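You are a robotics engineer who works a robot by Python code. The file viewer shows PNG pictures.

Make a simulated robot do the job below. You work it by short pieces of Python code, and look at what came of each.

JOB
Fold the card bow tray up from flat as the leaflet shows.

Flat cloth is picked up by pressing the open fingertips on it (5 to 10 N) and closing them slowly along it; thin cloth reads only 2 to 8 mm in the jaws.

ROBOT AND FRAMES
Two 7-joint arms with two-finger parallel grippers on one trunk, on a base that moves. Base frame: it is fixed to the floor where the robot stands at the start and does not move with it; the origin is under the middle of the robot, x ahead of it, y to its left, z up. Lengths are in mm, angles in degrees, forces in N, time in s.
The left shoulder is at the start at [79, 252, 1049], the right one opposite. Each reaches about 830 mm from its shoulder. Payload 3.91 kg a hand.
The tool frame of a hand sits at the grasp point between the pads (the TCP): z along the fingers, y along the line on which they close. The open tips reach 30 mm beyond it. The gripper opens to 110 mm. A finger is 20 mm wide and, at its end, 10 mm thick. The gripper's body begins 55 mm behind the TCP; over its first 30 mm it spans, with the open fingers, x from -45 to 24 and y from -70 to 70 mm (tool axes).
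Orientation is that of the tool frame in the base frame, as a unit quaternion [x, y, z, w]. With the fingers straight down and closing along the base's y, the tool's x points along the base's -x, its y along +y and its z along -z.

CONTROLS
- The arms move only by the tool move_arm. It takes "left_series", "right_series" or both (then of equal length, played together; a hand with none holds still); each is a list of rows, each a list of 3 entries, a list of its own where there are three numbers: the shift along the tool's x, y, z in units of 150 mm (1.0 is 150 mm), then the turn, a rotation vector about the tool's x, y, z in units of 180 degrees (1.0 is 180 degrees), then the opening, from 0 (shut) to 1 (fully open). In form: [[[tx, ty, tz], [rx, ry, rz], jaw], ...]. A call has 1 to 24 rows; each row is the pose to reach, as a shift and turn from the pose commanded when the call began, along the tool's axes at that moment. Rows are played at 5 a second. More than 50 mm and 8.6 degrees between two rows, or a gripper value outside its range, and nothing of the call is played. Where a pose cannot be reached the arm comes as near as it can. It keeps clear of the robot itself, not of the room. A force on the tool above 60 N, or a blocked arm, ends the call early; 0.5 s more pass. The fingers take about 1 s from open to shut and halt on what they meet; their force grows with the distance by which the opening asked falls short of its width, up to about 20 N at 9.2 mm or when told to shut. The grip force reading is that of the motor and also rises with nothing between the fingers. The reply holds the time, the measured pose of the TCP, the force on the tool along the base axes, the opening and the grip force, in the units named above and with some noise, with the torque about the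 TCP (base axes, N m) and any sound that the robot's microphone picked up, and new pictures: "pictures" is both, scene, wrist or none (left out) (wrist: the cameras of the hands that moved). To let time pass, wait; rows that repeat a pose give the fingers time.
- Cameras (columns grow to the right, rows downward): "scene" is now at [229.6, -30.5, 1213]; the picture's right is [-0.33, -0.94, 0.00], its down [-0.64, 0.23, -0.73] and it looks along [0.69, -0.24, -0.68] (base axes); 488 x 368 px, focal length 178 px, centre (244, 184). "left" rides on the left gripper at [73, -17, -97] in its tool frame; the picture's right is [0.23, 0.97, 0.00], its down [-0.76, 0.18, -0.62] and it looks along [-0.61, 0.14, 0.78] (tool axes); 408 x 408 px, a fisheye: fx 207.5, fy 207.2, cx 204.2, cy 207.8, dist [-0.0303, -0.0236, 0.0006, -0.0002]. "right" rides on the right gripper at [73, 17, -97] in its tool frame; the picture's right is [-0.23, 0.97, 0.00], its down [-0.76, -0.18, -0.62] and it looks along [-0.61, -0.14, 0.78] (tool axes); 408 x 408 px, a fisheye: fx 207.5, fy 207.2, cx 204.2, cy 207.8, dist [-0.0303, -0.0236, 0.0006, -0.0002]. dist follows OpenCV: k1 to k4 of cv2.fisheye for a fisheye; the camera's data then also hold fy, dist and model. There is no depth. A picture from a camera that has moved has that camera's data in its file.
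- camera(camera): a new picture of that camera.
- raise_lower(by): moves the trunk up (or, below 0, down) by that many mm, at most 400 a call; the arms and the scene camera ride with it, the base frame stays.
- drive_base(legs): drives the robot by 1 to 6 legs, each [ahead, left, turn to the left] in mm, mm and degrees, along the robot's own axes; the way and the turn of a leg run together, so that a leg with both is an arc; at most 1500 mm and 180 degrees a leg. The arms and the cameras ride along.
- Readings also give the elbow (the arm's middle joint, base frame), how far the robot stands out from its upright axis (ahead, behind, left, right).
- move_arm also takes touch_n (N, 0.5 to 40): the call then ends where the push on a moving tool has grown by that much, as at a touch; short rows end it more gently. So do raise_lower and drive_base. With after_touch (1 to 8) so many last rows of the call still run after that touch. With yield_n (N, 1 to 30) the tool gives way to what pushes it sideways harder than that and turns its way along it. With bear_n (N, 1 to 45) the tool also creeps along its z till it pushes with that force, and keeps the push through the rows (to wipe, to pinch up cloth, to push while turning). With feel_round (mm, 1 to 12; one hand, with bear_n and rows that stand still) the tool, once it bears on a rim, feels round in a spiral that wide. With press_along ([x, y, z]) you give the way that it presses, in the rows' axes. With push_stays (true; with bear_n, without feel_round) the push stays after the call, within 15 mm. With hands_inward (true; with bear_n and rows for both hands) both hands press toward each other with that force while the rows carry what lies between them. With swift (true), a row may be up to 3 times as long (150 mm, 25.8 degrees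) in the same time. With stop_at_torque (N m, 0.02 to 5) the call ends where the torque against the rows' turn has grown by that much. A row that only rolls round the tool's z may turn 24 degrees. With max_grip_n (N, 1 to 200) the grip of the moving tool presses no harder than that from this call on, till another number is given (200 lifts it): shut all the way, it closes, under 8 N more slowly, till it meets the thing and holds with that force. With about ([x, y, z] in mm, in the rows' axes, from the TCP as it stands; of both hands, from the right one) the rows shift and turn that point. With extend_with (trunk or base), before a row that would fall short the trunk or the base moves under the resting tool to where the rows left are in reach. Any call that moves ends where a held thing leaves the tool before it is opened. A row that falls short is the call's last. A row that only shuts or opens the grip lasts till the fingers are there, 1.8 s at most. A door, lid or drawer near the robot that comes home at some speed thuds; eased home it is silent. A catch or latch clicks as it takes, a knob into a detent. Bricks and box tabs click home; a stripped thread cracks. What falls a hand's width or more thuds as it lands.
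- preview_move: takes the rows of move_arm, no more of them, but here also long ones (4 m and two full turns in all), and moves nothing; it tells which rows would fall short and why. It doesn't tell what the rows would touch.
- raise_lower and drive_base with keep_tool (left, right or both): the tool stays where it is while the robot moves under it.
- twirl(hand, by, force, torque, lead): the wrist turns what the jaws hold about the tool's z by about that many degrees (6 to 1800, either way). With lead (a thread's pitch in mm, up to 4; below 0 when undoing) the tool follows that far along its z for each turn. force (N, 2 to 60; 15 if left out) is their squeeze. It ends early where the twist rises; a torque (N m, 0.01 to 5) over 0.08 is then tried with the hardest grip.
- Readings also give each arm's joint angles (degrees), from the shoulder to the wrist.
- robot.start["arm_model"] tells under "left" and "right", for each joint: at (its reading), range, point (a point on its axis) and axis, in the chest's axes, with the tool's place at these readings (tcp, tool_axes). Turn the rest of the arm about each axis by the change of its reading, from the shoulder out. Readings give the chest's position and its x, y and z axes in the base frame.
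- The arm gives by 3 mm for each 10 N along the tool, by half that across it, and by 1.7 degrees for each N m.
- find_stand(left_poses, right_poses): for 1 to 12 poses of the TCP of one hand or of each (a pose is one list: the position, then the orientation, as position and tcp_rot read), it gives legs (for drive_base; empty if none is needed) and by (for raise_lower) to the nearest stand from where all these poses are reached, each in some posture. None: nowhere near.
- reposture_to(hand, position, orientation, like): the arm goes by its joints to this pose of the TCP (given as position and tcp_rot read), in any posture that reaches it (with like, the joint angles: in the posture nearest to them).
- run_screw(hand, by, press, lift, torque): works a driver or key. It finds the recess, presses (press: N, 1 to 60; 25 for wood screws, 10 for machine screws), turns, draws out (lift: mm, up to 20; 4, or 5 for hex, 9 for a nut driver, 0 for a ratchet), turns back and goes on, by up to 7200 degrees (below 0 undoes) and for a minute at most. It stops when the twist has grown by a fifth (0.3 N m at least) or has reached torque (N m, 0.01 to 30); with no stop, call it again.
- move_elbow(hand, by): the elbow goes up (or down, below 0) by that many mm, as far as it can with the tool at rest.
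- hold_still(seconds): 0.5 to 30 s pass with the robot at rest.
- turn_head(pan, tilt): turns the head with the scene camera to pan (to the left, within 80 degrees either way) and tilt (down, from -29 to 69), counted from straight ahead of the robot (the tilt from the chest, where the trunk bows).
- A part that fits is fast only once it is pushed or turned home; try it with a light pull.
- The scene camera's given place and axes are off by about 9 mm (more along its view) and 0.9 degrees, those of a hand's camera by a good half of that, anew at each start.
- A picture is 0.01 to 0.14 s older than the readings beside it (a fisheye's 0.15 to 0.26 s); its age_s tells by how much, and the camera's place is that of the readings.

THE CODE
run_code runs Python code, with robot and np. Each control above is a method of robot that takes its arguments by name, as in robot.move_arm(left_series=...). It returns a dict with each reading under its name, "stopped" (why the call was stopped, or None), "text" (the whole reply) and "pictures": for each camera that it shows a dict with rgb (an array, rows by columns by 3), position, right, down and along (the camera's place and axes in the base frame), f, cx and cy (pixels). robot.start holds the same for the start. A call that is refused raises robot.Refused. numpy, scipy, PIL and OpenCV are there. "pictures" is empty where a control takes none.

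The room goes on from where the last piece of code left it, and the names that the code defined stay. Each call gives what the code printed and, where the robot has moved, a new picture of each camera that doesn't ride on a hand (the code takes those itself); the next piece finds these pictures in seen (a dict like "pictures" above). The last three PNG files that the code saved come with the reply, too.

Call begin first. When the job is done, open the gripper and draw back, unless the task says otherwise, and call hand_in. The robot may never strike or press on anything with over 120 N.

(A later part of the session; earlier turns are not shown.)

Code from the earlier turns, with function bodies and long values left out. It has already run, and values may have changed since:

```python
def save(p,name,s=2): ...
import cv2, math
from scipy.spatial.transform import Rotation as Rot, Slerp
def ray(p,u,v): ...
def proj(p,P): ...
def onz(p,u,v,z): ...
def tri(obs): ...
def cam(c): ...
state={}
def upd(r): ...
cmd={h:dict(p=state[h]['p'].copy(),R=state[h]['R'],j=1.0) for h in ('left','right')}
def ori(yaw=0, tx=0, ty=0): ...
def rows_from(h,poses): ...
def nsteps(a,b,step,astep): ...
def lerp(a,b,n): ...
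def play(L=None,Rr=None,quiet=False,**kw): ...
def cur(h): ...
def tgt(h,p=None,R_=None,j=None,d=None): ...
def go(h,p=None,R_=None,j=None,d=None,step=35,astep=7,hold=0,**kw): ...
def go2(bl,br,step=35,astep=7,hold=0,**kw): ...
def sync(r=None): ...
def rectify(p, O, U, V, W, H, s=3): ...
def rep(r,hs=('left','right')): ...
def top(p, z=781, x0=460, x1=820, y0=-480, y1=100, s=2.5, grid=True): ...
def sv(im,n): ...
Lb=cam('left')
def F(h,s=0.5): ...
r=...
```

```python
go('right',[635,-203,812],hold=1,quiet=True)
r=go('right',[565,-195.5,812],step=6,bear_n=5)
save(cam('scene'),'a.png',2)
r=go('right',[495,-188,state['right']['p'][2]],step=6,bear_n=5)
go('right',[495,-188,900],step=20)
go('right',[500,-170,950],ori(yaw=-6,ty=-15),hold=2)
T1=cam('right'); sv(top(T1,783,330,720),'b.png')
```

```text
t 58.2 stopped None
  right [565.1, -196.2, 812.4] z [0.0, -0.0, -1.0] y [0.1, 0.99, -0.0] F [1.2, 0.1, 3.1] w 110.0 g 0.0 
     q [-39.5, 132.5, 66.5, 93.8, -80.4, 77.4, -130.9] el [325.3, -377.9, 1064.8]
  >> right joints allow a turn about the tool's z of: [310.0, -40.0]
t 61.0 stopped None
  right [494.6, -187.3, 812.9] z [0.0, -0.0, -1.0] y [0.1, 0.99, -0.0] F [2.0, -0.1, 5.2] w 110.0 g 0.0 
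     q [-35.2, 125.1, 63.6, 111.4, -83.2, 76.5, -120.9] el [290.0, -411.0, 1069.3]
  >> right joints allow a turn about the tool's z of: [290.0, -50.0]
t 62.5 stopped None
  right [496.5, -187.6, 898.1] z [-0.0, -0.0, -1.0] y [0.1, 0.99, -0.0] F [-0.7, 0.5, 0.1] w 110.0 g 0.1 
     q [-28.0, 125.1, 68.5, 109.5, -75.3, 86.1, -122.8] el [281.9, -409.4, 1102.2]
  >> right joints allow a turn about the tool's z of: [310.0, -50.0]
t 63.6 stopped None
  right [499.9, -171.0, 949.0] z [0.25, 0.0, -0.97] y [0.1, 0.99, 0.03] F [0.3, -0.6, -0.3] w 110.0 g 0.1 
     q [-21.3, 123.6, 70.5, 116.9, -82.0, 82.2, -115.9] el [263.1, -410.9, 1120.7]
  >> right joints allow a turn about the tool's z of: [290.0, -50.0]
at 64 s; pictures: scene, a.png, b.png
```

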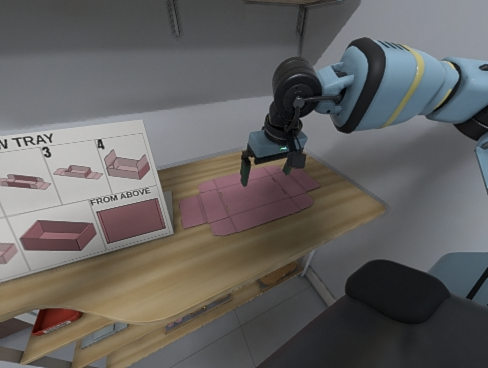

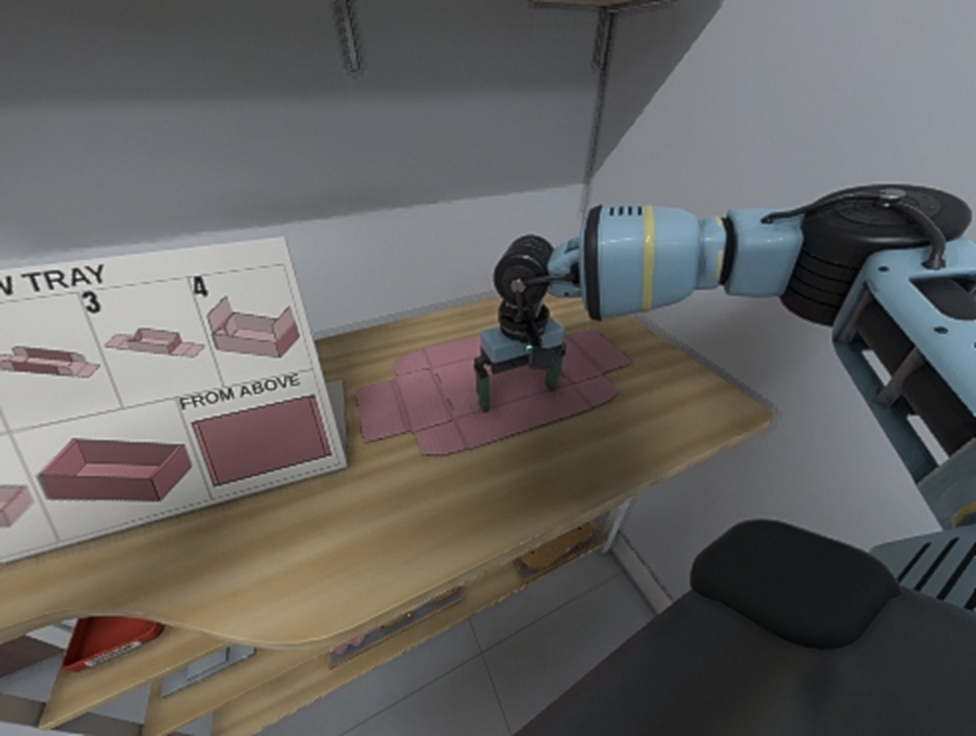

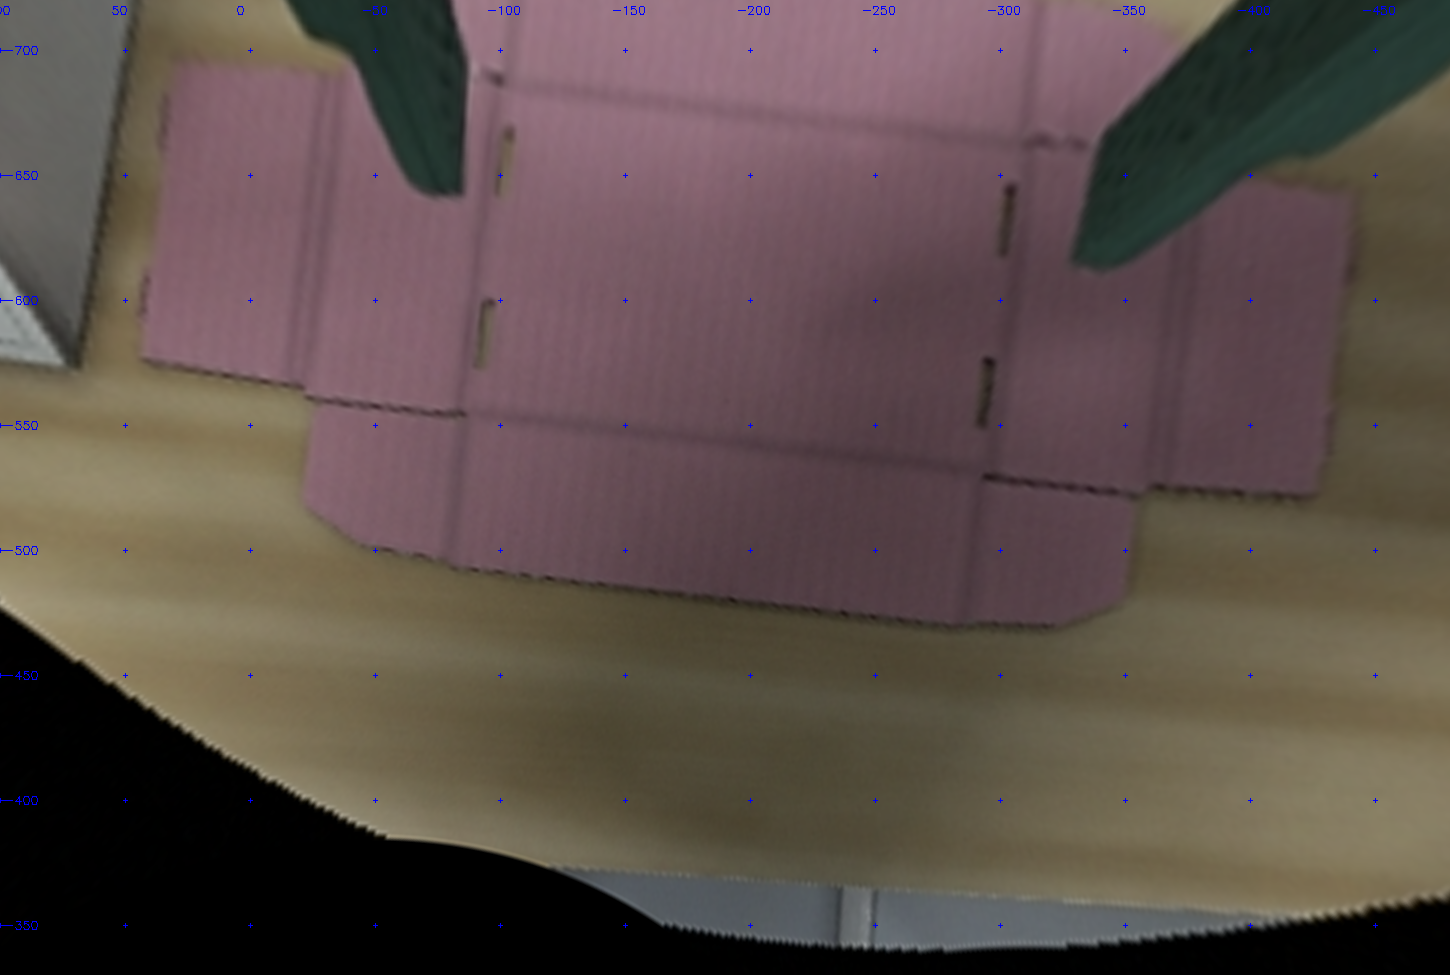

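```python
go('right',[600,-196,840],ori(yaw=-6),hold=1,quiet=True)
go('right',[600,-196,815],step=8,hold=1,quiet=True)
r=go('right',[600,-196,808],step=2,hold=2)
A=cam('right')
for k in range(4):
    r=go('right',d=[-10,1.1,0],step=2.5,quiet=True); print(r['right_position'],r['right_contact_force'])
B=cam('right')
sv(np.vstack([top(A,783,440,680,-400,0,2.5),top(B,783,440,680,-400,0,2.5)]),'a.png')
```

```text
! right off target by 5.9 mm 0.0 deg
t 67.8 stopped None
  right [599.4, -197.6, 813.6] z [0.0, 0.0, -1.0] y [0.1, 0.99, 0.0] F [-0.1, -0.2, 13.7] w 110.0 g 0.1 
     q [-39.6, 138.0, 64.0, 83.6, -76.6, 76.1, -136.6] el [346.5, -356.7, 1068.7]
  >> right joints allow a turn about the tool's z of: [310.0, -30.0]
[592.2, -194.7, 812.7] [5.1, -1.6, 12.7]
[581.5, -193.4, 813.0] [4.7, -1.1, 12.5]
   ! right off target by 4.5 mm 0.4 deg
[572.9, -191.8, 812.3] [4.6, 0.7, 9.9]
[563.5, -191.6, 813.1] [3.3, -0.3, 10.6]
at 73 s; pictures: scene, a.png
```

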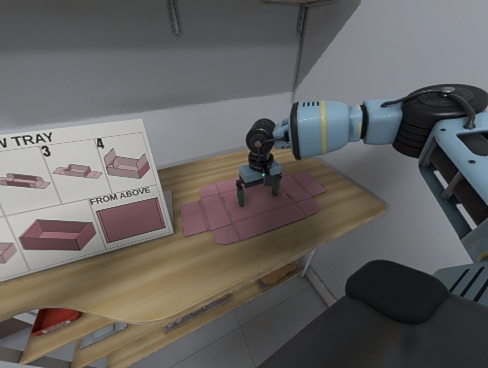

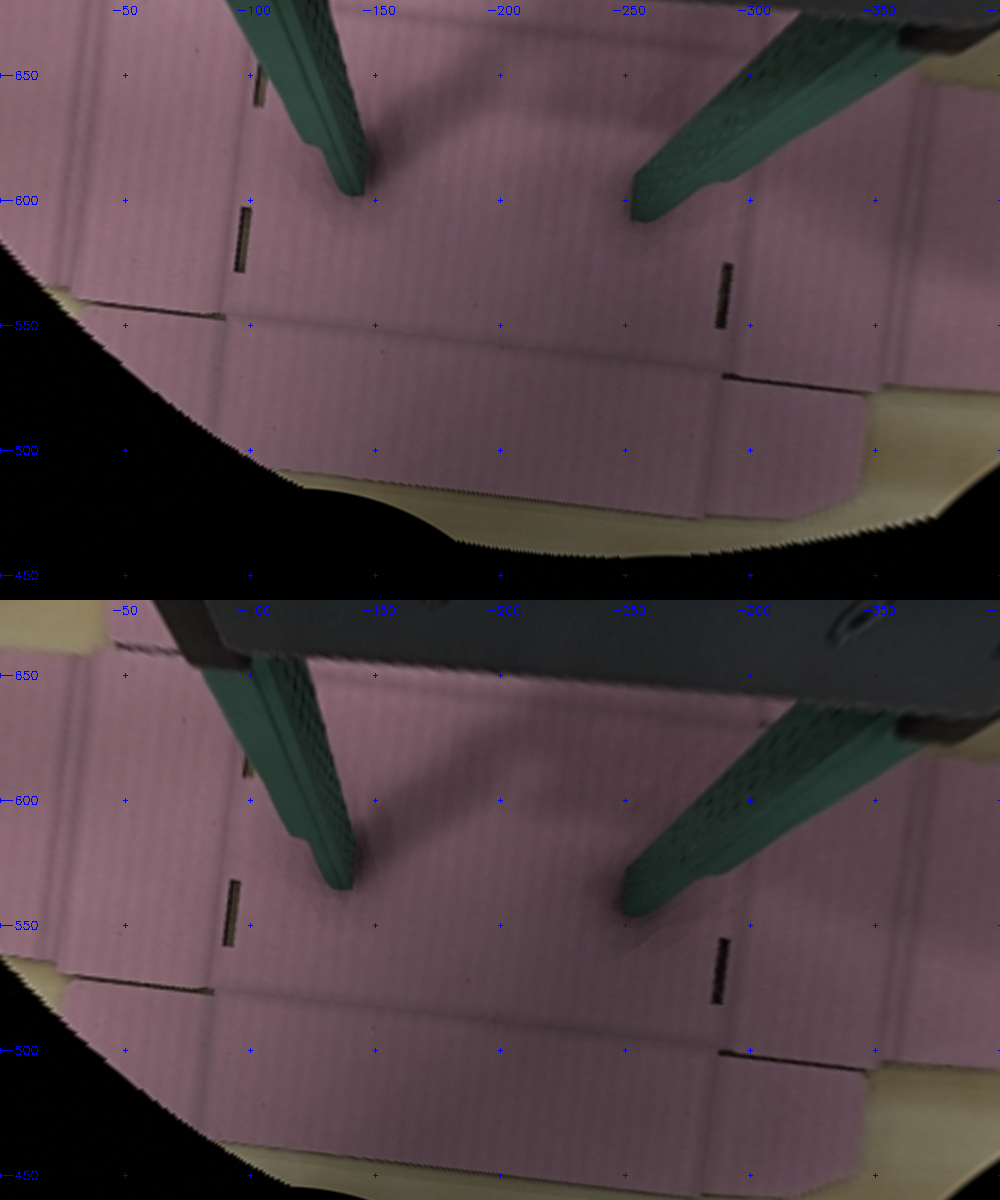

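```python
def play(L=None,Rr=None,quiet=False,**kw):
    n=len(L) if L else len(Rr)
    r=None
    for i in range(0,n,24):
        a={}
        if L: a['left_series']=rows_from('left',L[i:i+24])
        if Rr: a['right_series']=rows_from('right',Rr[i:i+24])
        r=upd(robot.move_arm(**a,**kw))
        bad=False
        for h,P in (('left',L),('right',Rr)):
            if P:
                p,R_,j=P[min(i+24,n)-1]
                short=(h+' hand out of reach') in r['text']
                if r['stopped'] or short or 'bear_n' in kw or 'yield_n' in kw:
                    cmd[h]=dict(p=state[h]['p'].copy(),R=state[h]['R'],j=j); bad=bad or short
                else: cmd[h]=dict(p=np.array(p,float),R=R_,j=j)
        if 'leant' in r['text']: bad=True
        if r['stopped'] or bad: break
    if not quiet or r['stopped'] or bad or 'sound' in r['text'] or 'click' in r['text']: rep(r,[h for h,P in (('left',L),('right',Rr)) if P])
    return r
def fsync(hs=('left','right')):
    r=upd(robot.hold_still(seconds=0.5))
    for h in hs: cmd[h].update(p=state[h]['p'].copy(),R=state[h]['R'])
    return r
def rep(r,hs=('left','right')):
    print('t',r.get('time'),'stopped:',r.get('stopped'))
    for h in hs:
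        if h+'_position' in r:
            Rm=Rot.from_quat(r[h+'_tcp_rot']).as_matrix()
            print(' ',h,r[h+'_position'],'z',np.round(Rm[:,2],2).tolist(),'y',np.round(Rm[:,1],2).tolist(),'F',r[h+'_contact_force'],'w',r[h+'_width'],'g',r[h+'_gripper_force'],'q',[int(x) for x in r.get(h+'_joint angles')],'el',[int(x) for x in r.get(h+'_elbow')])
    known=('time','left_','right_','trunk travel','robot x','stands out','chest ','head pan','stops so far','stopped','left joints allow','right joints allow')
    for l in r['text'].split('\n'):
        if not l.startswith(known): print('  >>',l)
r=go('right',d=[-64,7,0],step=3)
go('right',d=[0,0,60],step=20,quiet=True); fsync()
go('right',[500,-150,950],ori(yaw=-6),hold=1)
for leg in ([25,5,-11],[22,12,-11],[22,15,-11]):
    r=robot.drive_base(legs=[leg],keep_tool='right'); sync(r); rep(r); print(r['robot x, y, heading'],r['stands out'])
    if r['right_elbow'][1]<-425 or r['stopped']: break
```

```text
t 78.0 stopped: None
  right [501.2, -184.6, 813.8] z [0.01, -0.0, -1.0] y [0.1, 0.99, -0.0] F [5.0, -1.0, 13.7] w 110.1 g 0.1 q [-32, 127, 59, 110, -81, 73, -121] el [295, -399, 1083]
t 80.7 stopped: None
  right [501.9, -151.2, 951.4] z [-0.0, 0.0, -1.0] y [0.1, 0.99, -0.0] F [1.3, 0.5, -0.2] w 109.9 g 0.1 q [-22, 131, 70, 105, -68, 90, -120] el [297, -382, 1129]
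t 82.9 stopped: None
  left [464.0, 252.4, 1049.2] z [0.0, 0.0, -1.0] y [0.19, 0.98, 0.0] F [0.5, -0.5, 0.0] w 110.1 g 0.0 q [159, 52, -88, 116, 122, -105, 69] el [386, 536, 1144]
  right [499.2, -152.1, 951.1] z [-0.0, 0.0, -1.0] y [0.1, 0.99, -0.0] F [0.5, -0.3, 0.4] w 109.9 g 0.0 q [-26, 145, 74, 99, -66, 87, -123] el [284, -374, 1144]
[26.2, 99.5, -11.2] [566.0, 319.0, 561.0, 487.0]
t 84.2 stopped: None
  left [471.0, 242.0, 1048.8] z [0.0, 0.0, -1.0] y [0.22, 0.98, 0.0] F [0.3, -0.2, 0.3] w 110.1 g 0.0 q [159, 51, -88, 116, 122, -105, 69] el [403, 525, 1140]
  right [500.4, -151.0, 950.1] z [-0.0, 0.0, -1.0] y [0.1, 0.99, -0.0] F [-0.5, -0.4, 0.3] w 109.9 g 0.0 q [-32, 146, 83, 98, -71, 92, -121] el [288, -376, 1118]
  >> cut short: leg 1
[26.9, 102.8, -12.9] [566.0, 319.0, 560.0, 478.0]
t 85.3 stopped: None
  left [471.4, 240.5, 1049.8] z [0.0, 0.0, -1.0] y [0.22, 0.98, 0.0] F [0.8, 0.0, -0.3] w 110.1 g 0.1 q [159, 51, -88, 116, 122, -105, 69] el [404, 526, 1141]
  right [498.6, -151.0, 950.2] z [-0.0, 0.0, -1.0] y [0.11, 0.99, -0.0] F [0.6, -0.2, -0.4] w 109.9 g 0.0 q [-37, 146, 89, 98, -74, 96, -120] el [293, -379, 1097]
  >> cut short: leg 1
[26.9, 102.8, -13.1] [565.0, 319.0, 560.0, 474.0]
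at 85 s; pictures: scene
```

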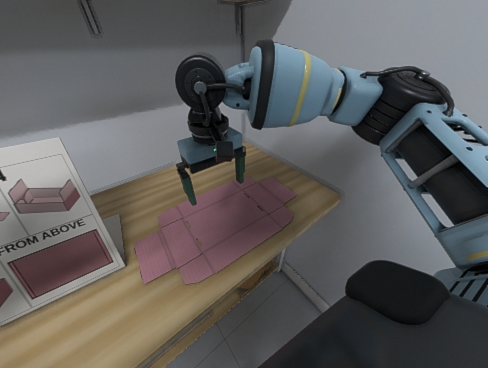

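```python
AM=robot.start['arm_model']
def chest_from(r): return np.array(r['chest position']),np.array(r['chest axes']).T
def rodr(ax,a):
    ax=np.array(ax,float);ax/=np.linalg.norm(ax);K=np.array([[0,-ax[2],ax[1]],[ax[2],0,-ax[0]],[-ax[1],ax[0],0]])
    return np.eye(3)+math.sin(a)*K+(1-math.cos(a))*K@K
def fk(h,q,ch):
    m=AM[h];Rc=ch[1].copy();t=ch[0].copy();pts=[];axs=[]
    for i in range(7):
        p=np.array(m['point'][i]);pts.append(Rc@p+t);axs.append(Rc@np.array(m['axis'][i]))
        Ri=rodr(m['axis'][i],math.radians(q[i]-m['at'][i]))
        t=t+Rc@(p-Ri@p);Rc=Rc@Ri
    return Rc@np.array(m['tcp'])+t,Rc@np.array(m['tool_axes']).T,np.array(pts),np.array(axs)
r=fsync(); ch=chest_from(r); print(ch)
for h in ('left','right'):
    p,Rm,pts,_=fk(h,state[h]['q'],ch); print(p,state[h]['p'],np.degrees((Rot.from_matrix(Rm).inv()*state[h]['R']).magnitude())); print(pts)
def ik(h,p,R_,q0,ch,elz=None,it=60):
    q=np.array(q0,float);lo,hi=np.array(AM[h]['range']).T
    for k in range(it):
        pp,Rm,pts,axs=fk(h,q,ch)
        e=np.r_[np.array(p)-pp,200*(R_*Rot.from_matrix(Rm).inv()).as_rotvec()]
        J=np.vstack([np.cross(axs,pp-pts).T,200*axs.T])
        if elz is not None:
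            Je=np.cross(axs,pts[3]-pts)[:,2].copy();Je[3:]=0
            J=np.vstack([J,0.3*Je]);e=np.r_[e,0.3*(elz-pts[3][2])]
        if np.linalg.norm(e)<0.2: break
        dq=np.linalg.solve(J.T@J+25*np.eye(7),J.T@e);dq*=min(1,0.35/np.abs(dq).max())
        q=np.clip(q+np.degrees(dq),lo,hi)
    pp,Rm,pts,axs=fk(h,q,ch)
    return q,np.linalg.norm(e),np.minimum(q-lo,hi-q).min(),pts[3]
def chest_at(x,y,hd,ch0=None):
    Rz=rodr([0,0,1],math.radians(hd)); return np.array([x,y,0])+Rz@np.array([66,0,1044.]),Rz@rodr([0,1,0],math.radians(33.9))
chn=chest_at(70,100,-33)
for h,seeds in (('right',([110,40,-60,90,60,70,0],[110,40,60,90,-60,70,0],[110,40,-60,90,-100,-70,0],[110,40,60,90,100,-70,0])),('left',([130,30,-70,90,110,-90,60],[130,30,-70,90,-70,90,-100]))):
  for s in seeds:
    for elz in (900,980,1060,1120):
        q,e,mg,el=ik(h,[524,-190,815],ori(yaw=-6),s,chn,elz)
        if e<2: print(h,elz,q,round(mg),el)
```

```text
(array([  95.7,   87.8, 1022.3]), array([[ 0.8,  0.2,  0.6],
       [-0.2,  1. , -0.1],
       [-0.6,  0. ,  0.8]]))
[ 471.3  240.3 1050.2] [ 471.5  240.5 1049.7] 0.07690378281580248
[[ 152.3  261.5 1010.8]
 [ 168.   329.8 1010.8]
 [ 235.2  394.9 1045.6]
 [ 406.   524.8 1141. ]
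 [ 443.5  439.1 1183.3]
 [ 471.2  239.9 1240.3]
 [ 471.1  240.  1185.3]]
[ 498.8 -151.4  950.8] [ 498.7 -150.8  950. ] 0.06504734460406736
[[  70.9  -93.3 1010.8]
 [  55.3 -161.5 1010.8]
 [ 120.6 -232.8 1035.7]
 [ 294.1 -378.1 1098.5]
 [ 375.2 -317.8 1117.5]
 [ 499.4 -151.4 1140.8]
 [ 499.2 -151.4 1085.8]]
right 900 [  97.7    3.1  -57.7   81.7 -123.1  113.  -143. ] 2 [ 263.  -317.2  900. ]
right 980 [ 114.     9.2  -81.1   81.7 -100.8   95.7 -135.9] 19 [ 264.8 -355.8  980. ]
right 900 [  97.7    3.1  -57.7   81.7   56.9 -113.    37. ] 2 [ 263.  -317.2  900. ]
right 980 [114.    9.3 -81.1  81.7  79.2 -95.7  44.1] 19 [ 264.7 -355.9  980. ]
right 1060 [ 129.7    8.7 -103.    81.7   97.6  -79.    44.6] 32 [ 269.1 -355.3 1060. ]
right 1120 [ 141.6    4.  -120.1   81.7  113.7  -65.8   40.7] 27 [ 274.  -329.9 1120. ]
left 900 [  97.7    4.5  -57.9   82.8   57.7 -112.9   91. ] 2 [534.1 100.  900. ]
left 980 [114.   10.6 -81.1  82.8  79.4 -95.7  98. ] 19 [569.3 114.2 980. ]
left 1060 [ 129.7   10.  -102.9   82.8   97.3  -79.    98.5] 33 [ 570.6  110.1 1060. ]
left 1120 [ 141.6    5.4 -119.9   82.8  113.   -65.8   94.7] 27 [ 550.    95.2 1120. ]
left 900 [  97.7    4.5  -57.9   82.8 -122.3  113.   -89. ] 2 [534.1 100.  900. ]
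left 980 [ 114.    10.6  -81.1   82.9 -100.6   95.7  -82. ] 19 [569.3 114.2 980. ]
left 1060 [ 129.7   10.  -102.9   82.9  -82.7   79.   -81.5] 33 [ 570.6  110.  1060. ]
left 1120 [ 141.6    5.4 -119.9   82.9  -67.    65.9  -85.2] 27 [ 549.9   95.2 1120. ]
at 86 s; pictures: scene
```

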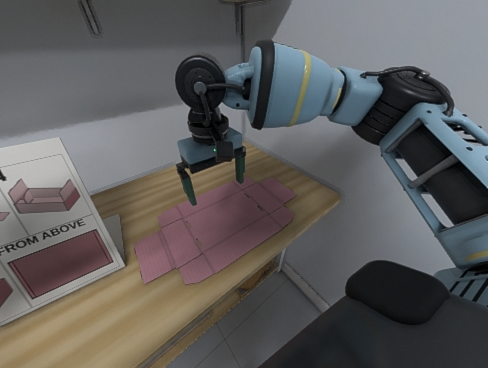

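```python
def drive_to(x,y,hd,r=None,**kw):
    r=robot.hold_still(seconds=0.5); x0,y0,h0=r['robot x, y, heading']
    dth=math.radians(hd-h0); a=math.radians(h0)+dth/2
    dx,dy=x-x0,y-y0
    k=1 if abs(dth)<1e-6 else (dth/2)/math.sin(dth/2)
    leg=[k*(dx*math.cos(a)+dy*math.sin(a)),k*(-dx*math.sin(a)+dy*math.cos(a)),hd-h0]
    r=robot.drive_base(legs=[leg],**kw); sync(r); rep(r); print(r['robot x, y, heading'],r['stands out']); return r
go('right',[480,-170,1050],hold=1)
r=drive_to(-120,320,-13)
ch=chest_from(r); print(ch)
qR,e,mg,el=ik('right',[330,0,1050],ori(yaw=20),[130,20,-100,100,95,-85,20],ch,1080); print(qR,e,mg,el)
qL,e,mg,el=ik('left',[400,450,1050],ori(yaw=-45),[130,20,-100,100,-85,85,-40],ch,1080); print(qL,e,mg,el)
```

```text
t 87.0 stopped: None
  right [480.9, -171.5, 1049.5] z [-0.0, 0.0, -1.0] y [0.11, 0.99, -0.0] F [-0.1, 0.5, -0.6] w 109.9 g 0.0 q [-23, 145, 86, 93, -63, 102, -125] el [260, -374, 1158]
t 89.8 stopped: None
  left [322.8, 457.1, 1049.3] z [0.0, 0.0, -1.0] y [0.22, 0.98, 0.0] F [0.4, -0.1, -0.4] w 110.1 g 0.1 q [159, 51, -88, 116, 122, -105, 69] el [259, 746, 1139]
  right [332.2, 45.2, 1049.4] z [-0.0, 0.0, -1.0] y [0.11, 0.99, 0.0] F [-0.1, -1.1, 0.4] w 109.9 g 0.1 q [-23, 145, 86, 93, -63, 102, -125] el [113, -157, 1158]
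[-126.8, 321.8, -12.8] [554.0, 319.0, 560.0, 483.0]
(array([ -52.9,  304.6, 1021.9]), array([[ 0.8,  0.2,  0.6],
       [-0.2,  1. , -0.1],
       [-0.6,  0. ,  0.8]]))
[ 137.1   36.6  -65.8   92.9  102.7 -115.    28.9] 25.453622440654424 0.0 [ 135.6 -178.1 1080.1]
[ 138.1   44.   -66.   100.6  -72.8  115.  -148.9] 23.403236236782707 0.0 [ 309.   697.4 1080.1]
at 90 s; pictures: scene
```

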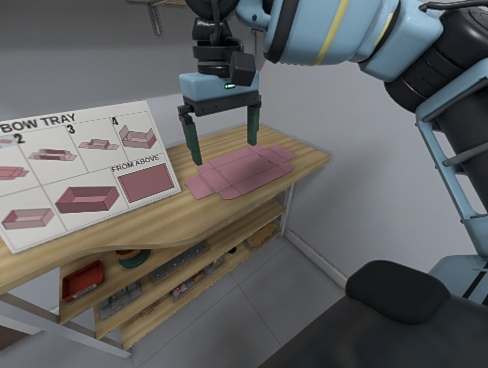

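```python
Rt=ori(yaw=20)
qR,e,mg,el=ik('right',[340,0,1020],Rt,[140,20,-100,100,105,-85,20],ch,1120); print(qR,e,mg,el)
try:
    r=robot.reposture_to(hand='right',position=[340,0,1020],orientation=Rt.as_quat().tolist(),like=qR.tolist()); sync(r); rep(r)
except robot.Refused as ex: print('refused',ex)
```

```text
[ 148.6   39.8  -88.1   94.2  109.6 -105.1   24.5] 0.06928436711178576 9.86157852150076 [ 110.5 -185.9 1120. ]
t 97.4 stopped: None
  left [320.6, 459.5, 1047.4] z [0.0, 0.0, -1.0] y [0.22, 0.98, 0.0] F [0.3, 0.9, -0.8] w 110.1 g 0.1 q [159, 51, -87, 116, 122, -106, 69] el [258, 744, 1139]
  right [340.4, 0.4, 1017.8] z [-0.0, -0.0, -1.0] y [-0.34, 0.94, -0.0] F [0.1, 0.2, 0.1] w 109.9 g 0.0 q [149, 39, -89, 93, 110, -104, 23] el [106, -182, 1126]
at 97 s; pictures: scene
```

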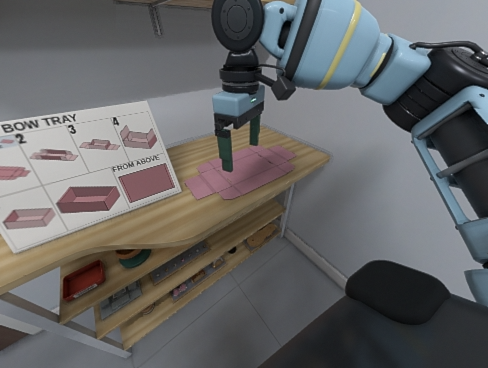

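```python
r=robot.raise_lower(by=50); sync(r); rep(r); print(r['chest position'],r['chest axes'])
go2(([340,350,980],ori(yaw=-10),1),([400,130,980],ori(yaw=40),1),hold=1)
r=drive_to(-20,190,-28)
```

```text
t 98.6 stopped: None
  left [321.7, 458.8, 1098.6] z [0.0, 0.0, -1.0] y [0.22, 0.98, 0.0] F [-0.2, 0.3, 0.9] w 110.1 g 0.0 q [142, 49, -69, 114, 118, -115, 74] el [280, 728, 1144]
  right [340.7, -0.6, 1069.1] z [-0.0, -0.0, -1.0] y [-0.34, 0.94, -0.0] F [-0.1, 0.0, -0.2] w 109.9 g 0.0 q [134, 37, -71, 91, 101, -115, 25] el [127, -175, 1124]
[-62.2, 307.7, 1067.0] [[0.8212, -0.1873, -0.5391], [0.2223, 0.975, 0.0], [0.5256, -0.1199, 0.8422]]
t 100.9 stopped: None
  left [340.8, 348.6, 980.3] z [-0.0, -0.0, -1.0] y [0.18, 0.98, -0.0] F [-0.5, 0.2, 1.2] w 110.1 g 0.1 q [137, 35, -87, 113, 105, -95, 81] el [317, 654, 1131]
  right [398.1, 130.4, 982.1] z [-0.0, 0.0, -1.0] y [-0.64, 0.77, 0.0] F [0.3, -0.4, -0.2] w 109.9 g 0.0 q [134, 19, -86, 83, 100, -98, 12] el [188, -91, 1119]
t 103.3 stopped: None
  left [429.9, 90.3, 979.1] z [-0.0, -0.0, -1.0] y [0.43, 0.9, -0.0] F [0.2, 0.0, 0.1] w 110.1 g 0.1 q [137, 35, -87, 113, 105, -95, 81] el [491, 389, 1129]
  right [428.3, -136.4, 983.1] z [0.0, 0.0, -1.0] y [-0.41, 0.91, -0.0] F [0.6, -0.8, -0.5] w 109.9 g 0.1 q [134, 19, -86, 83, 100, -98, 12] el [165, -291, 1124]
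[-25.8, 187.6, -28.0] [613.0, 313.0, 485.0, 400.0]
at 103 s; pictures: scene
```

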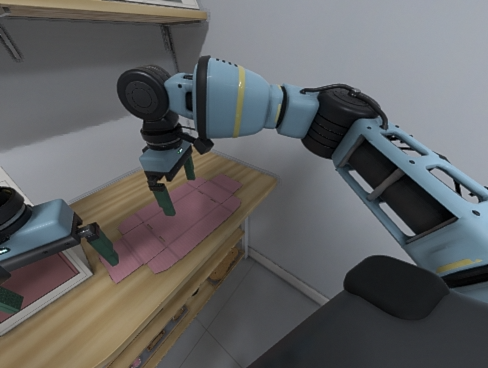

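```python
def clear_pts(pts,tcp):
    # pts: joint points; returns min clearance (mm) to wall, leaflet, shelf, table
    segs=[(pts[1],pts[3],70,78),(pts[3],pts[5],78,65),(pts[5],tcp+(pts[5]-tcp)*0.4,65,60)]
    out=dict(wall=1e9,leaf=1e9,shelf=1e9,table=1e9)
    O_=np.array([570,70,780.]);U_=np.array([65,400,0.]);U_/=np.linalg.norm(U_);V_=np.array([176,-29,244.]);lv=np.linalg.norm(V_);V_/=lv
    for a,b,ra,rb in segs:
        for t in np.linspace(0,1,8):
            P=a+(b-a)*t;rr=ra+(rb-ra)*t
            out['wall']=min(out['wall'],P[1]+537+0.03*(P[0]-100)-rr)
            d=P-O_;c=O_+U_*np.clip(d@U_,0,420)+V_*np.clip(d@V_,0,lv)
            out['leaf']=min(out['leaf'],np.linalg.norm(P-c)-rr)
            out['shelf']=min(out['shelf'],math.hypot(max(0,660+0.07*(P[1]+536)-P[0]),max(0,1265-P[2]))-rr)
            if P[0]>300: out['table']=min(out['table'],P[2]-780-rr)
    return {k:int(v) for k,v in out.items()}
def clear(r=None):
    if r is None: r=upd(robot.hold_still(seconds=0.5))
    ch=chest_from(r)
    for h in ('left','right'):
        p,Rm,pts,_=fk(h,r[h+'_joint angles'],ch); print('  clear',h,clear_pts(pts,p))
r=drive_to(60,100,-32); clear(r)
go2(([500,-20,960],ori(yaw=-6,ty=-15),1),([480,-300,960],ori(yaw=-6,ty=-15),1),hold=2); clear()
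r=robot.turn_head(pan=0,tilt=42)
TL=cam('left');TR=cam('right')
sv(top(TL,783,330,720),'a.png');sv(top(TR,783,330,720),'b.png')
```

```text
t 105.4 stopped: None
  left [505.9, -26.9, 980.1] z [-0.01, 0.0, -1.0] y [0.49, 0.87, -0.0] F [-0.2, -0.3, 0.4] w 110.1 g 0.0 q [137, 35, -87, 113, 105, -95, 81] el [588, 266, 1128]
  right [489.2, -252.5, 981.7] z [0.0, -0.0, -1.0] y [-0.35, 0.94, -0.0] F [-0.1, 0.0, 0.1] w 109.9 g 0.0 q [134, 19, -86, 83, 100, -98, 12] el [218, -393, 1121]
[58.2, 97.7, -32.1] [613.0, 313.0, 485.0, 400.0]
  clear left {'wall': 456, 'leaf': 140, 'shelf': 109, 'table': 213}
  clear right {'wall': 69, 'leaf': 320, 'shelf': 146, 'table': 218}
t 107.6 stopped: None
  left [501.4, -20.4, 958.0] z [0.26, -0.0, -0.97] y [0.1, 0.99, 0.02] F [0.1, 0.2, 0.5] w 110.1 g 0.1 q [140, 34, -92, 123, 92, -95, 114] el [583, 262, 1142]
  right [481.7, -298.1, 962.2] z [0.26, 0.0, -0.97] y [0.1, 0.99, 0.03] F [-0.5, -0.9, -0.4] w 109.9 g 0.1 q [130, 32, -86, 96, 90, -84, 39] el [163, -439, 1101]
  clear left {'wall': 463, 'leaf': 149, 'shelf': 102, 'table': 191}
  clear right {'wall': 20, 'leaf': 364, 'shelf': 207, 'table': 193}
at 109 s; pictures: scene, a.png, b.png
```

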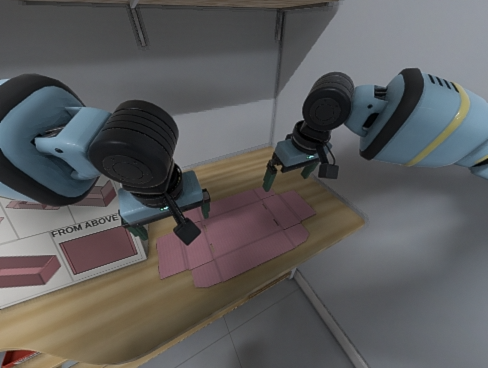

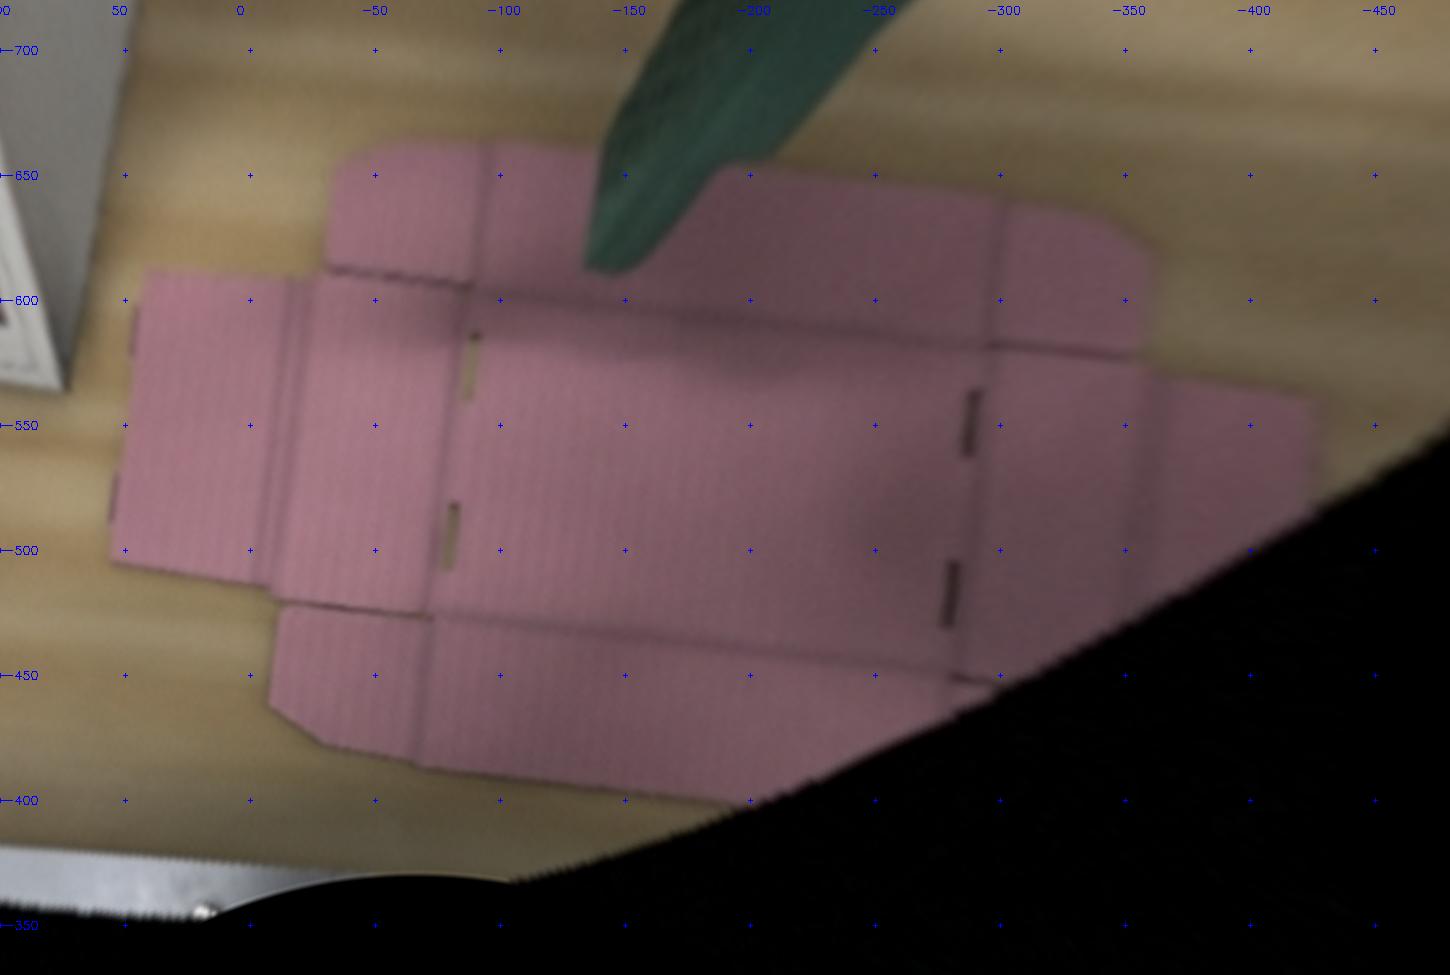

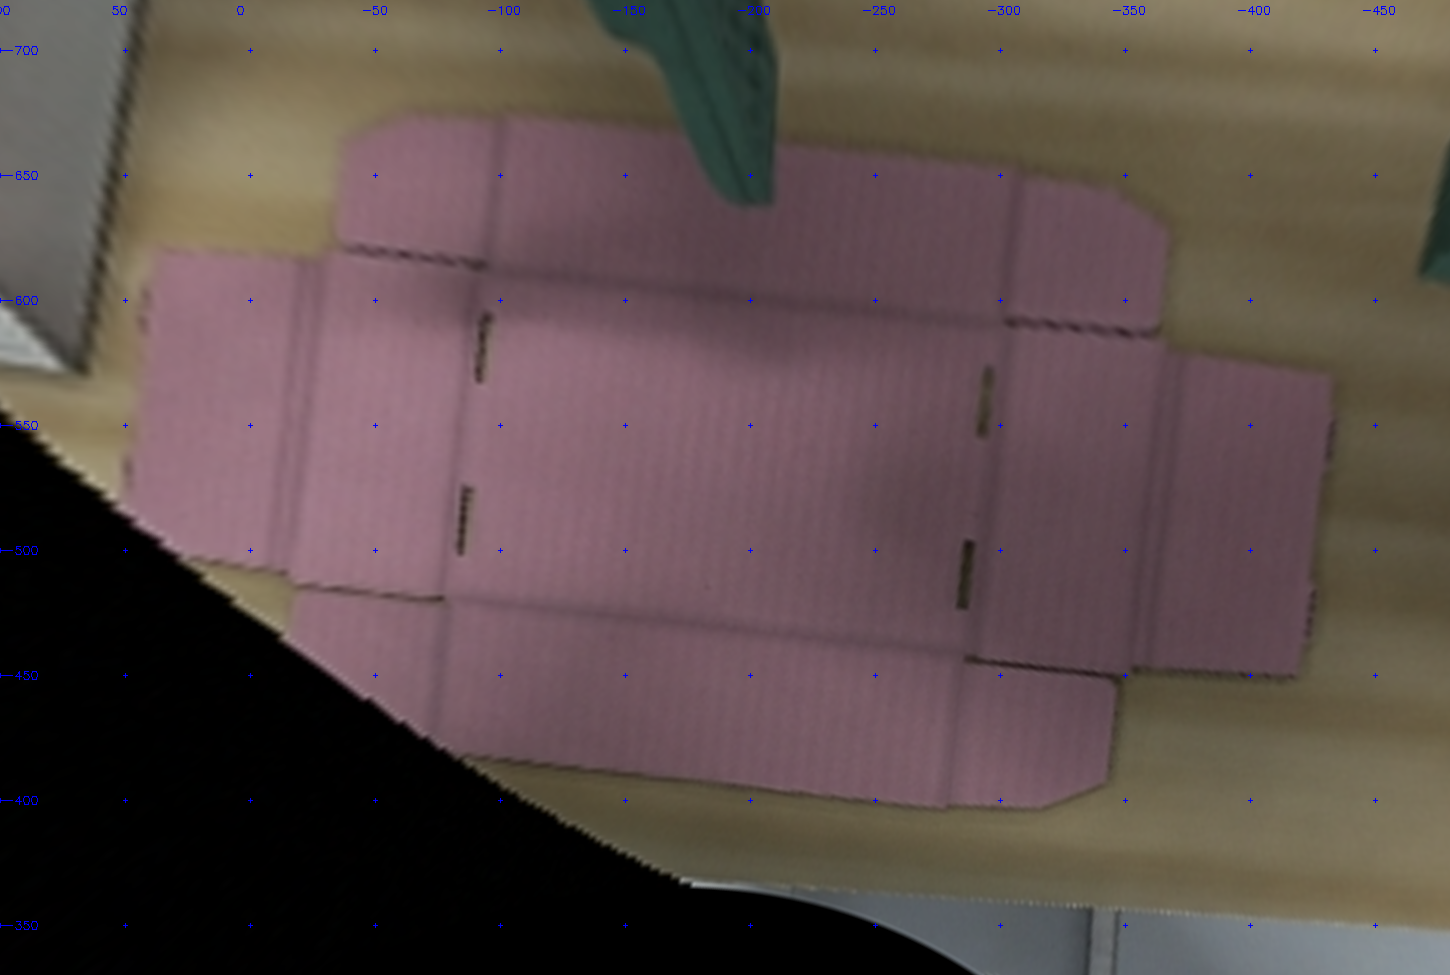

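```python
lastr={'r':fsync()}
_upd=upd
def upd(r):
    if 'chest position' in r: lastr['r']=r
    return _upd(r)
def predict(h,P):
    r=lastr['r'];ch=chest_from(r);q=np.array(r[h+'_joint angles'],float);worst={};mm=1e9;ee=0
    idx=sorted(set(list(range(0,len(P),2))+[len(P)-1]))
    for i in idx:
        q,e,mg,el=ik(h,P[i][0],P[i][1],q,ch,None,15); p,Rm,pts,_=fk(h,q,ch)
        for k,v in clear_pts(pts,p).items(): worst[k]=min(worst.get(k,1e9),v)
        mm=min(mm,mg);ee=max(ee,e)
    return worst,round(mm),round(ee,1),q,el
_play=play
def play(L=None,Rr=None,guard=15,**kw):
    for h,P in (('left',L),('right',Rr)):
        if P:
            w,mm,ee,q,el=predict(h,P)
            r0=lastr['r'];p,Rm,pts,_=fk(h,r0[h+'_joint angles'],chest_from(r0));now=clear_pts(pts,p)
            for k in ('wall','leaf','shelf'):
                if w[k]<guard and w[k]<now[k]-1: raise Exception(f'guard {h} {w} margin {mm} err {ee} el {el}')
    return _play(L,Rr,**kw)
r=robot.move_elbow(hand='right',by=50); upd(r); rep(r,['right']); clear(r)
def shot(h):
    r=upd(robot.hold_still(seconds=0.5)); p=cam(h); p=dict(p); p['tcp']=np.array(r[h+'_position']); p['R']=Rot.from_quat(r[h+'_tcp_rot']); p['hand']=h; return p
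go('left',[450,180,980],ori(yaw=-30),quiet=True)
VR=[]
for p_,yw,ty in (([540,-190,950],-6,-10),([560,-190,860],-6,0),([540,-190,900],40,0),([530,-170,920],84,0),([530,-140,850],84,0),([540,-200,900],-40,0)):
    r=go('right',p_,ori(yaw=yw,ty=ty),quiet=True); VR.append(shot('right')); clear(lastr['r'])
sv(np.vstack([np.hstack([top(p,783,400,680,-380,0,1.3) for p in VR[i:i+3]]) for i in (0,3)]),'a.png')
```

```text
t 111.0 stopped: None
  right [481.7, -297.6, 962.3] z [0.26, 0.0, -0.97] y [0.1, 0.99, 0.03] F [-0.6, 0.2, -0.5] w 109.9 g 0.1 q [143, 31, -102, 96, 99, -73, 38] el [153, -431, 1156]
  clear left {'wall': 464, 'leaf': 150, 'shelf': 103, 'table': 191}
  clear right {'wall': 30, 'leaf': 364, 'shelf': 207, 'table': 195}
t 112.4 stopped: None
  left [460.1, 139.4, 977.0] z [0.05, -0.01, -1.0] y [0.43, 0.9, 0.01] F [-0.3, -0.2, 0.0] w 110.1 g 0.0 q [141, 64, -82, 144, 111, -97, 88] el [551, 428, 1116]
  >> left hand out of reach, approached as far as the arm can: row 5 (row 5: joint 4 at its end (1 is at the shoulder); short by 7.0 mm and 1.0 degrees)
  clear left {'wall': 622, 'leaf': 185, 'shelf': 154, 'table': 211}
  clear right {'wall': 108, 'leaf': 242, 'shelf': 157, 'table': 183}
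  clear left {'wall': 621, 'leaf': 183, 'shelf': 155, 'table': 209}
  clear right {'wall': 146, 'leaf': 206, 'shelf': 186, 'table': 92}
  clear left {'wall': 621, 'leaf': 186, 'shelf': 152, 'table': 212}
  clear right {'wall': 126, 'leaf': 223, 'shelf': 164, 'table': 134}
  clear left {'wall': 621, 'leaf': 183, 'shelf': 153, 'table': 213}
  clear right {'wall': 126, 'leaf': 216, 'shelf': 157, 'table': 154}
  clear left {'wall': 621, 'leaf': 184, 'shelf': 153, 'table': 213}
  clear right {'wall': 142, 'leaf': 173, 'shelf': 212, 'table': 83}
  clear left {'wall': 622, 'leaf': 183, 'shelf': 153, 'table': 213}
  clear right {'wall': 126, 'leaf': 229, 'shelf': 162, 'table': 135}
at 126 s; pictures: scene, a.png
```

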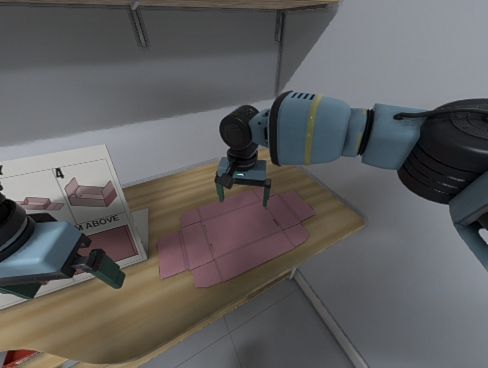

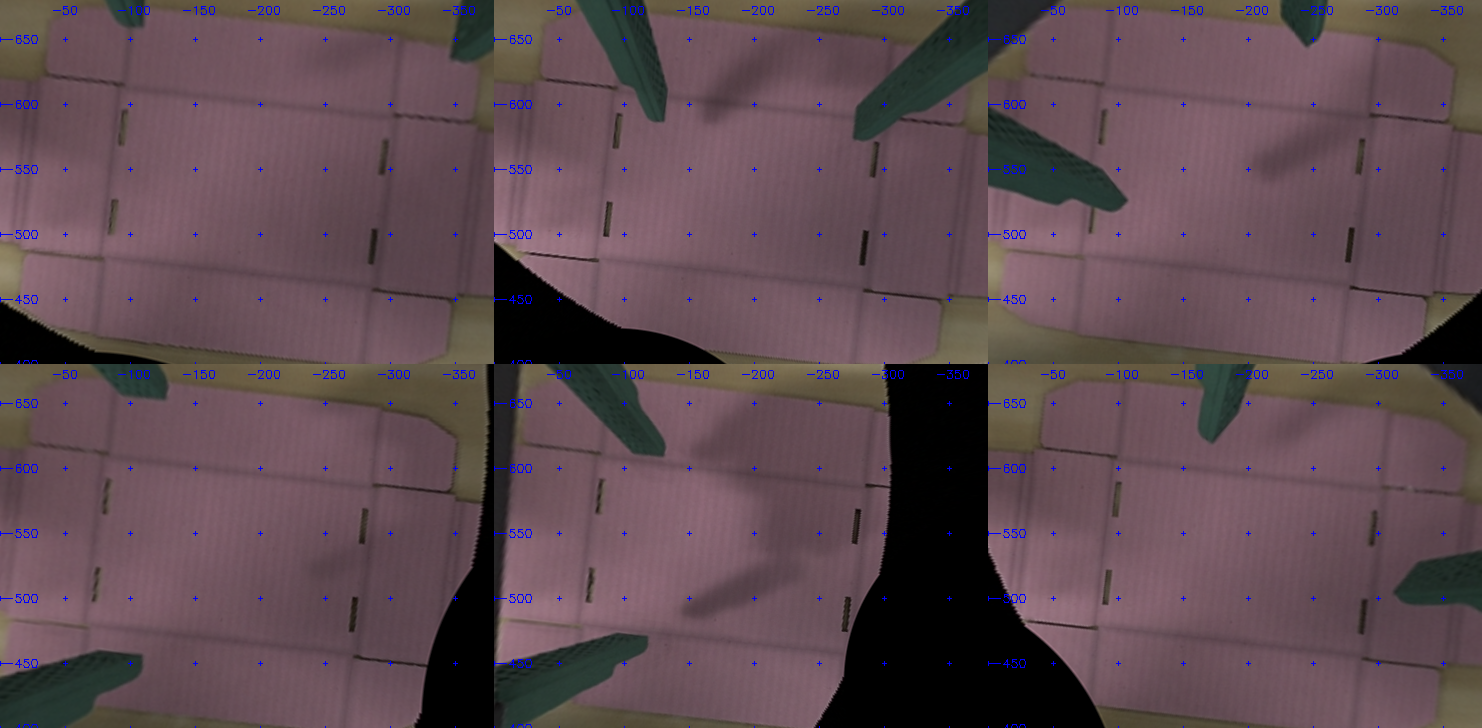

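```python
r=go('right',[520,-390,930],ori(yaw=60)); clear(r)
VL=[]
for p_,yw,ty in (([540,-160,950],-6,-10),([560,-170,860],-6,0),([540,-170,900],-50,0),([530,-170,920],-96,0),([530,-200,860],-96,0),([540,-160,900],25,0)):
    r=go('left',p_,ori(yaw=yw,ty=ty),quiet=True); VL.append(shot('left'))
clear()
sv(np.vstack([np.hstack([top(p,783,400,680,-380,0,1.3) for p in VL[i:i+3]]) for i in (0,3)]),'a.png')
```

```text
t 129.8 stopped: None
  right [519.0, -391.6, 929.0] z [-0.0, -0.0, -1.0] y [-0.87, 0.5, 0.0] F [-0.4, -0.3, -0.1] w 109.9 g 0.0 q [134, 21, -100, 61, 102, -90, -52] el [209, -399, 1112]
  clear left {'wall': 621, 'leaf': 180, 'shelf': 154, 'table': 209}
  clear right {'wall': 58, 'leaf': 417, 'shelf': 144, 'table': 163}
  clear left {'wall': 326, 'leaf': 107, 'shelf': 153, 'table': 134}
  clear right {'wall': 60, 'leaf': 416, 'shelf': 145, 'table': 163}
at 145 s; pictures: scene, a.png
```

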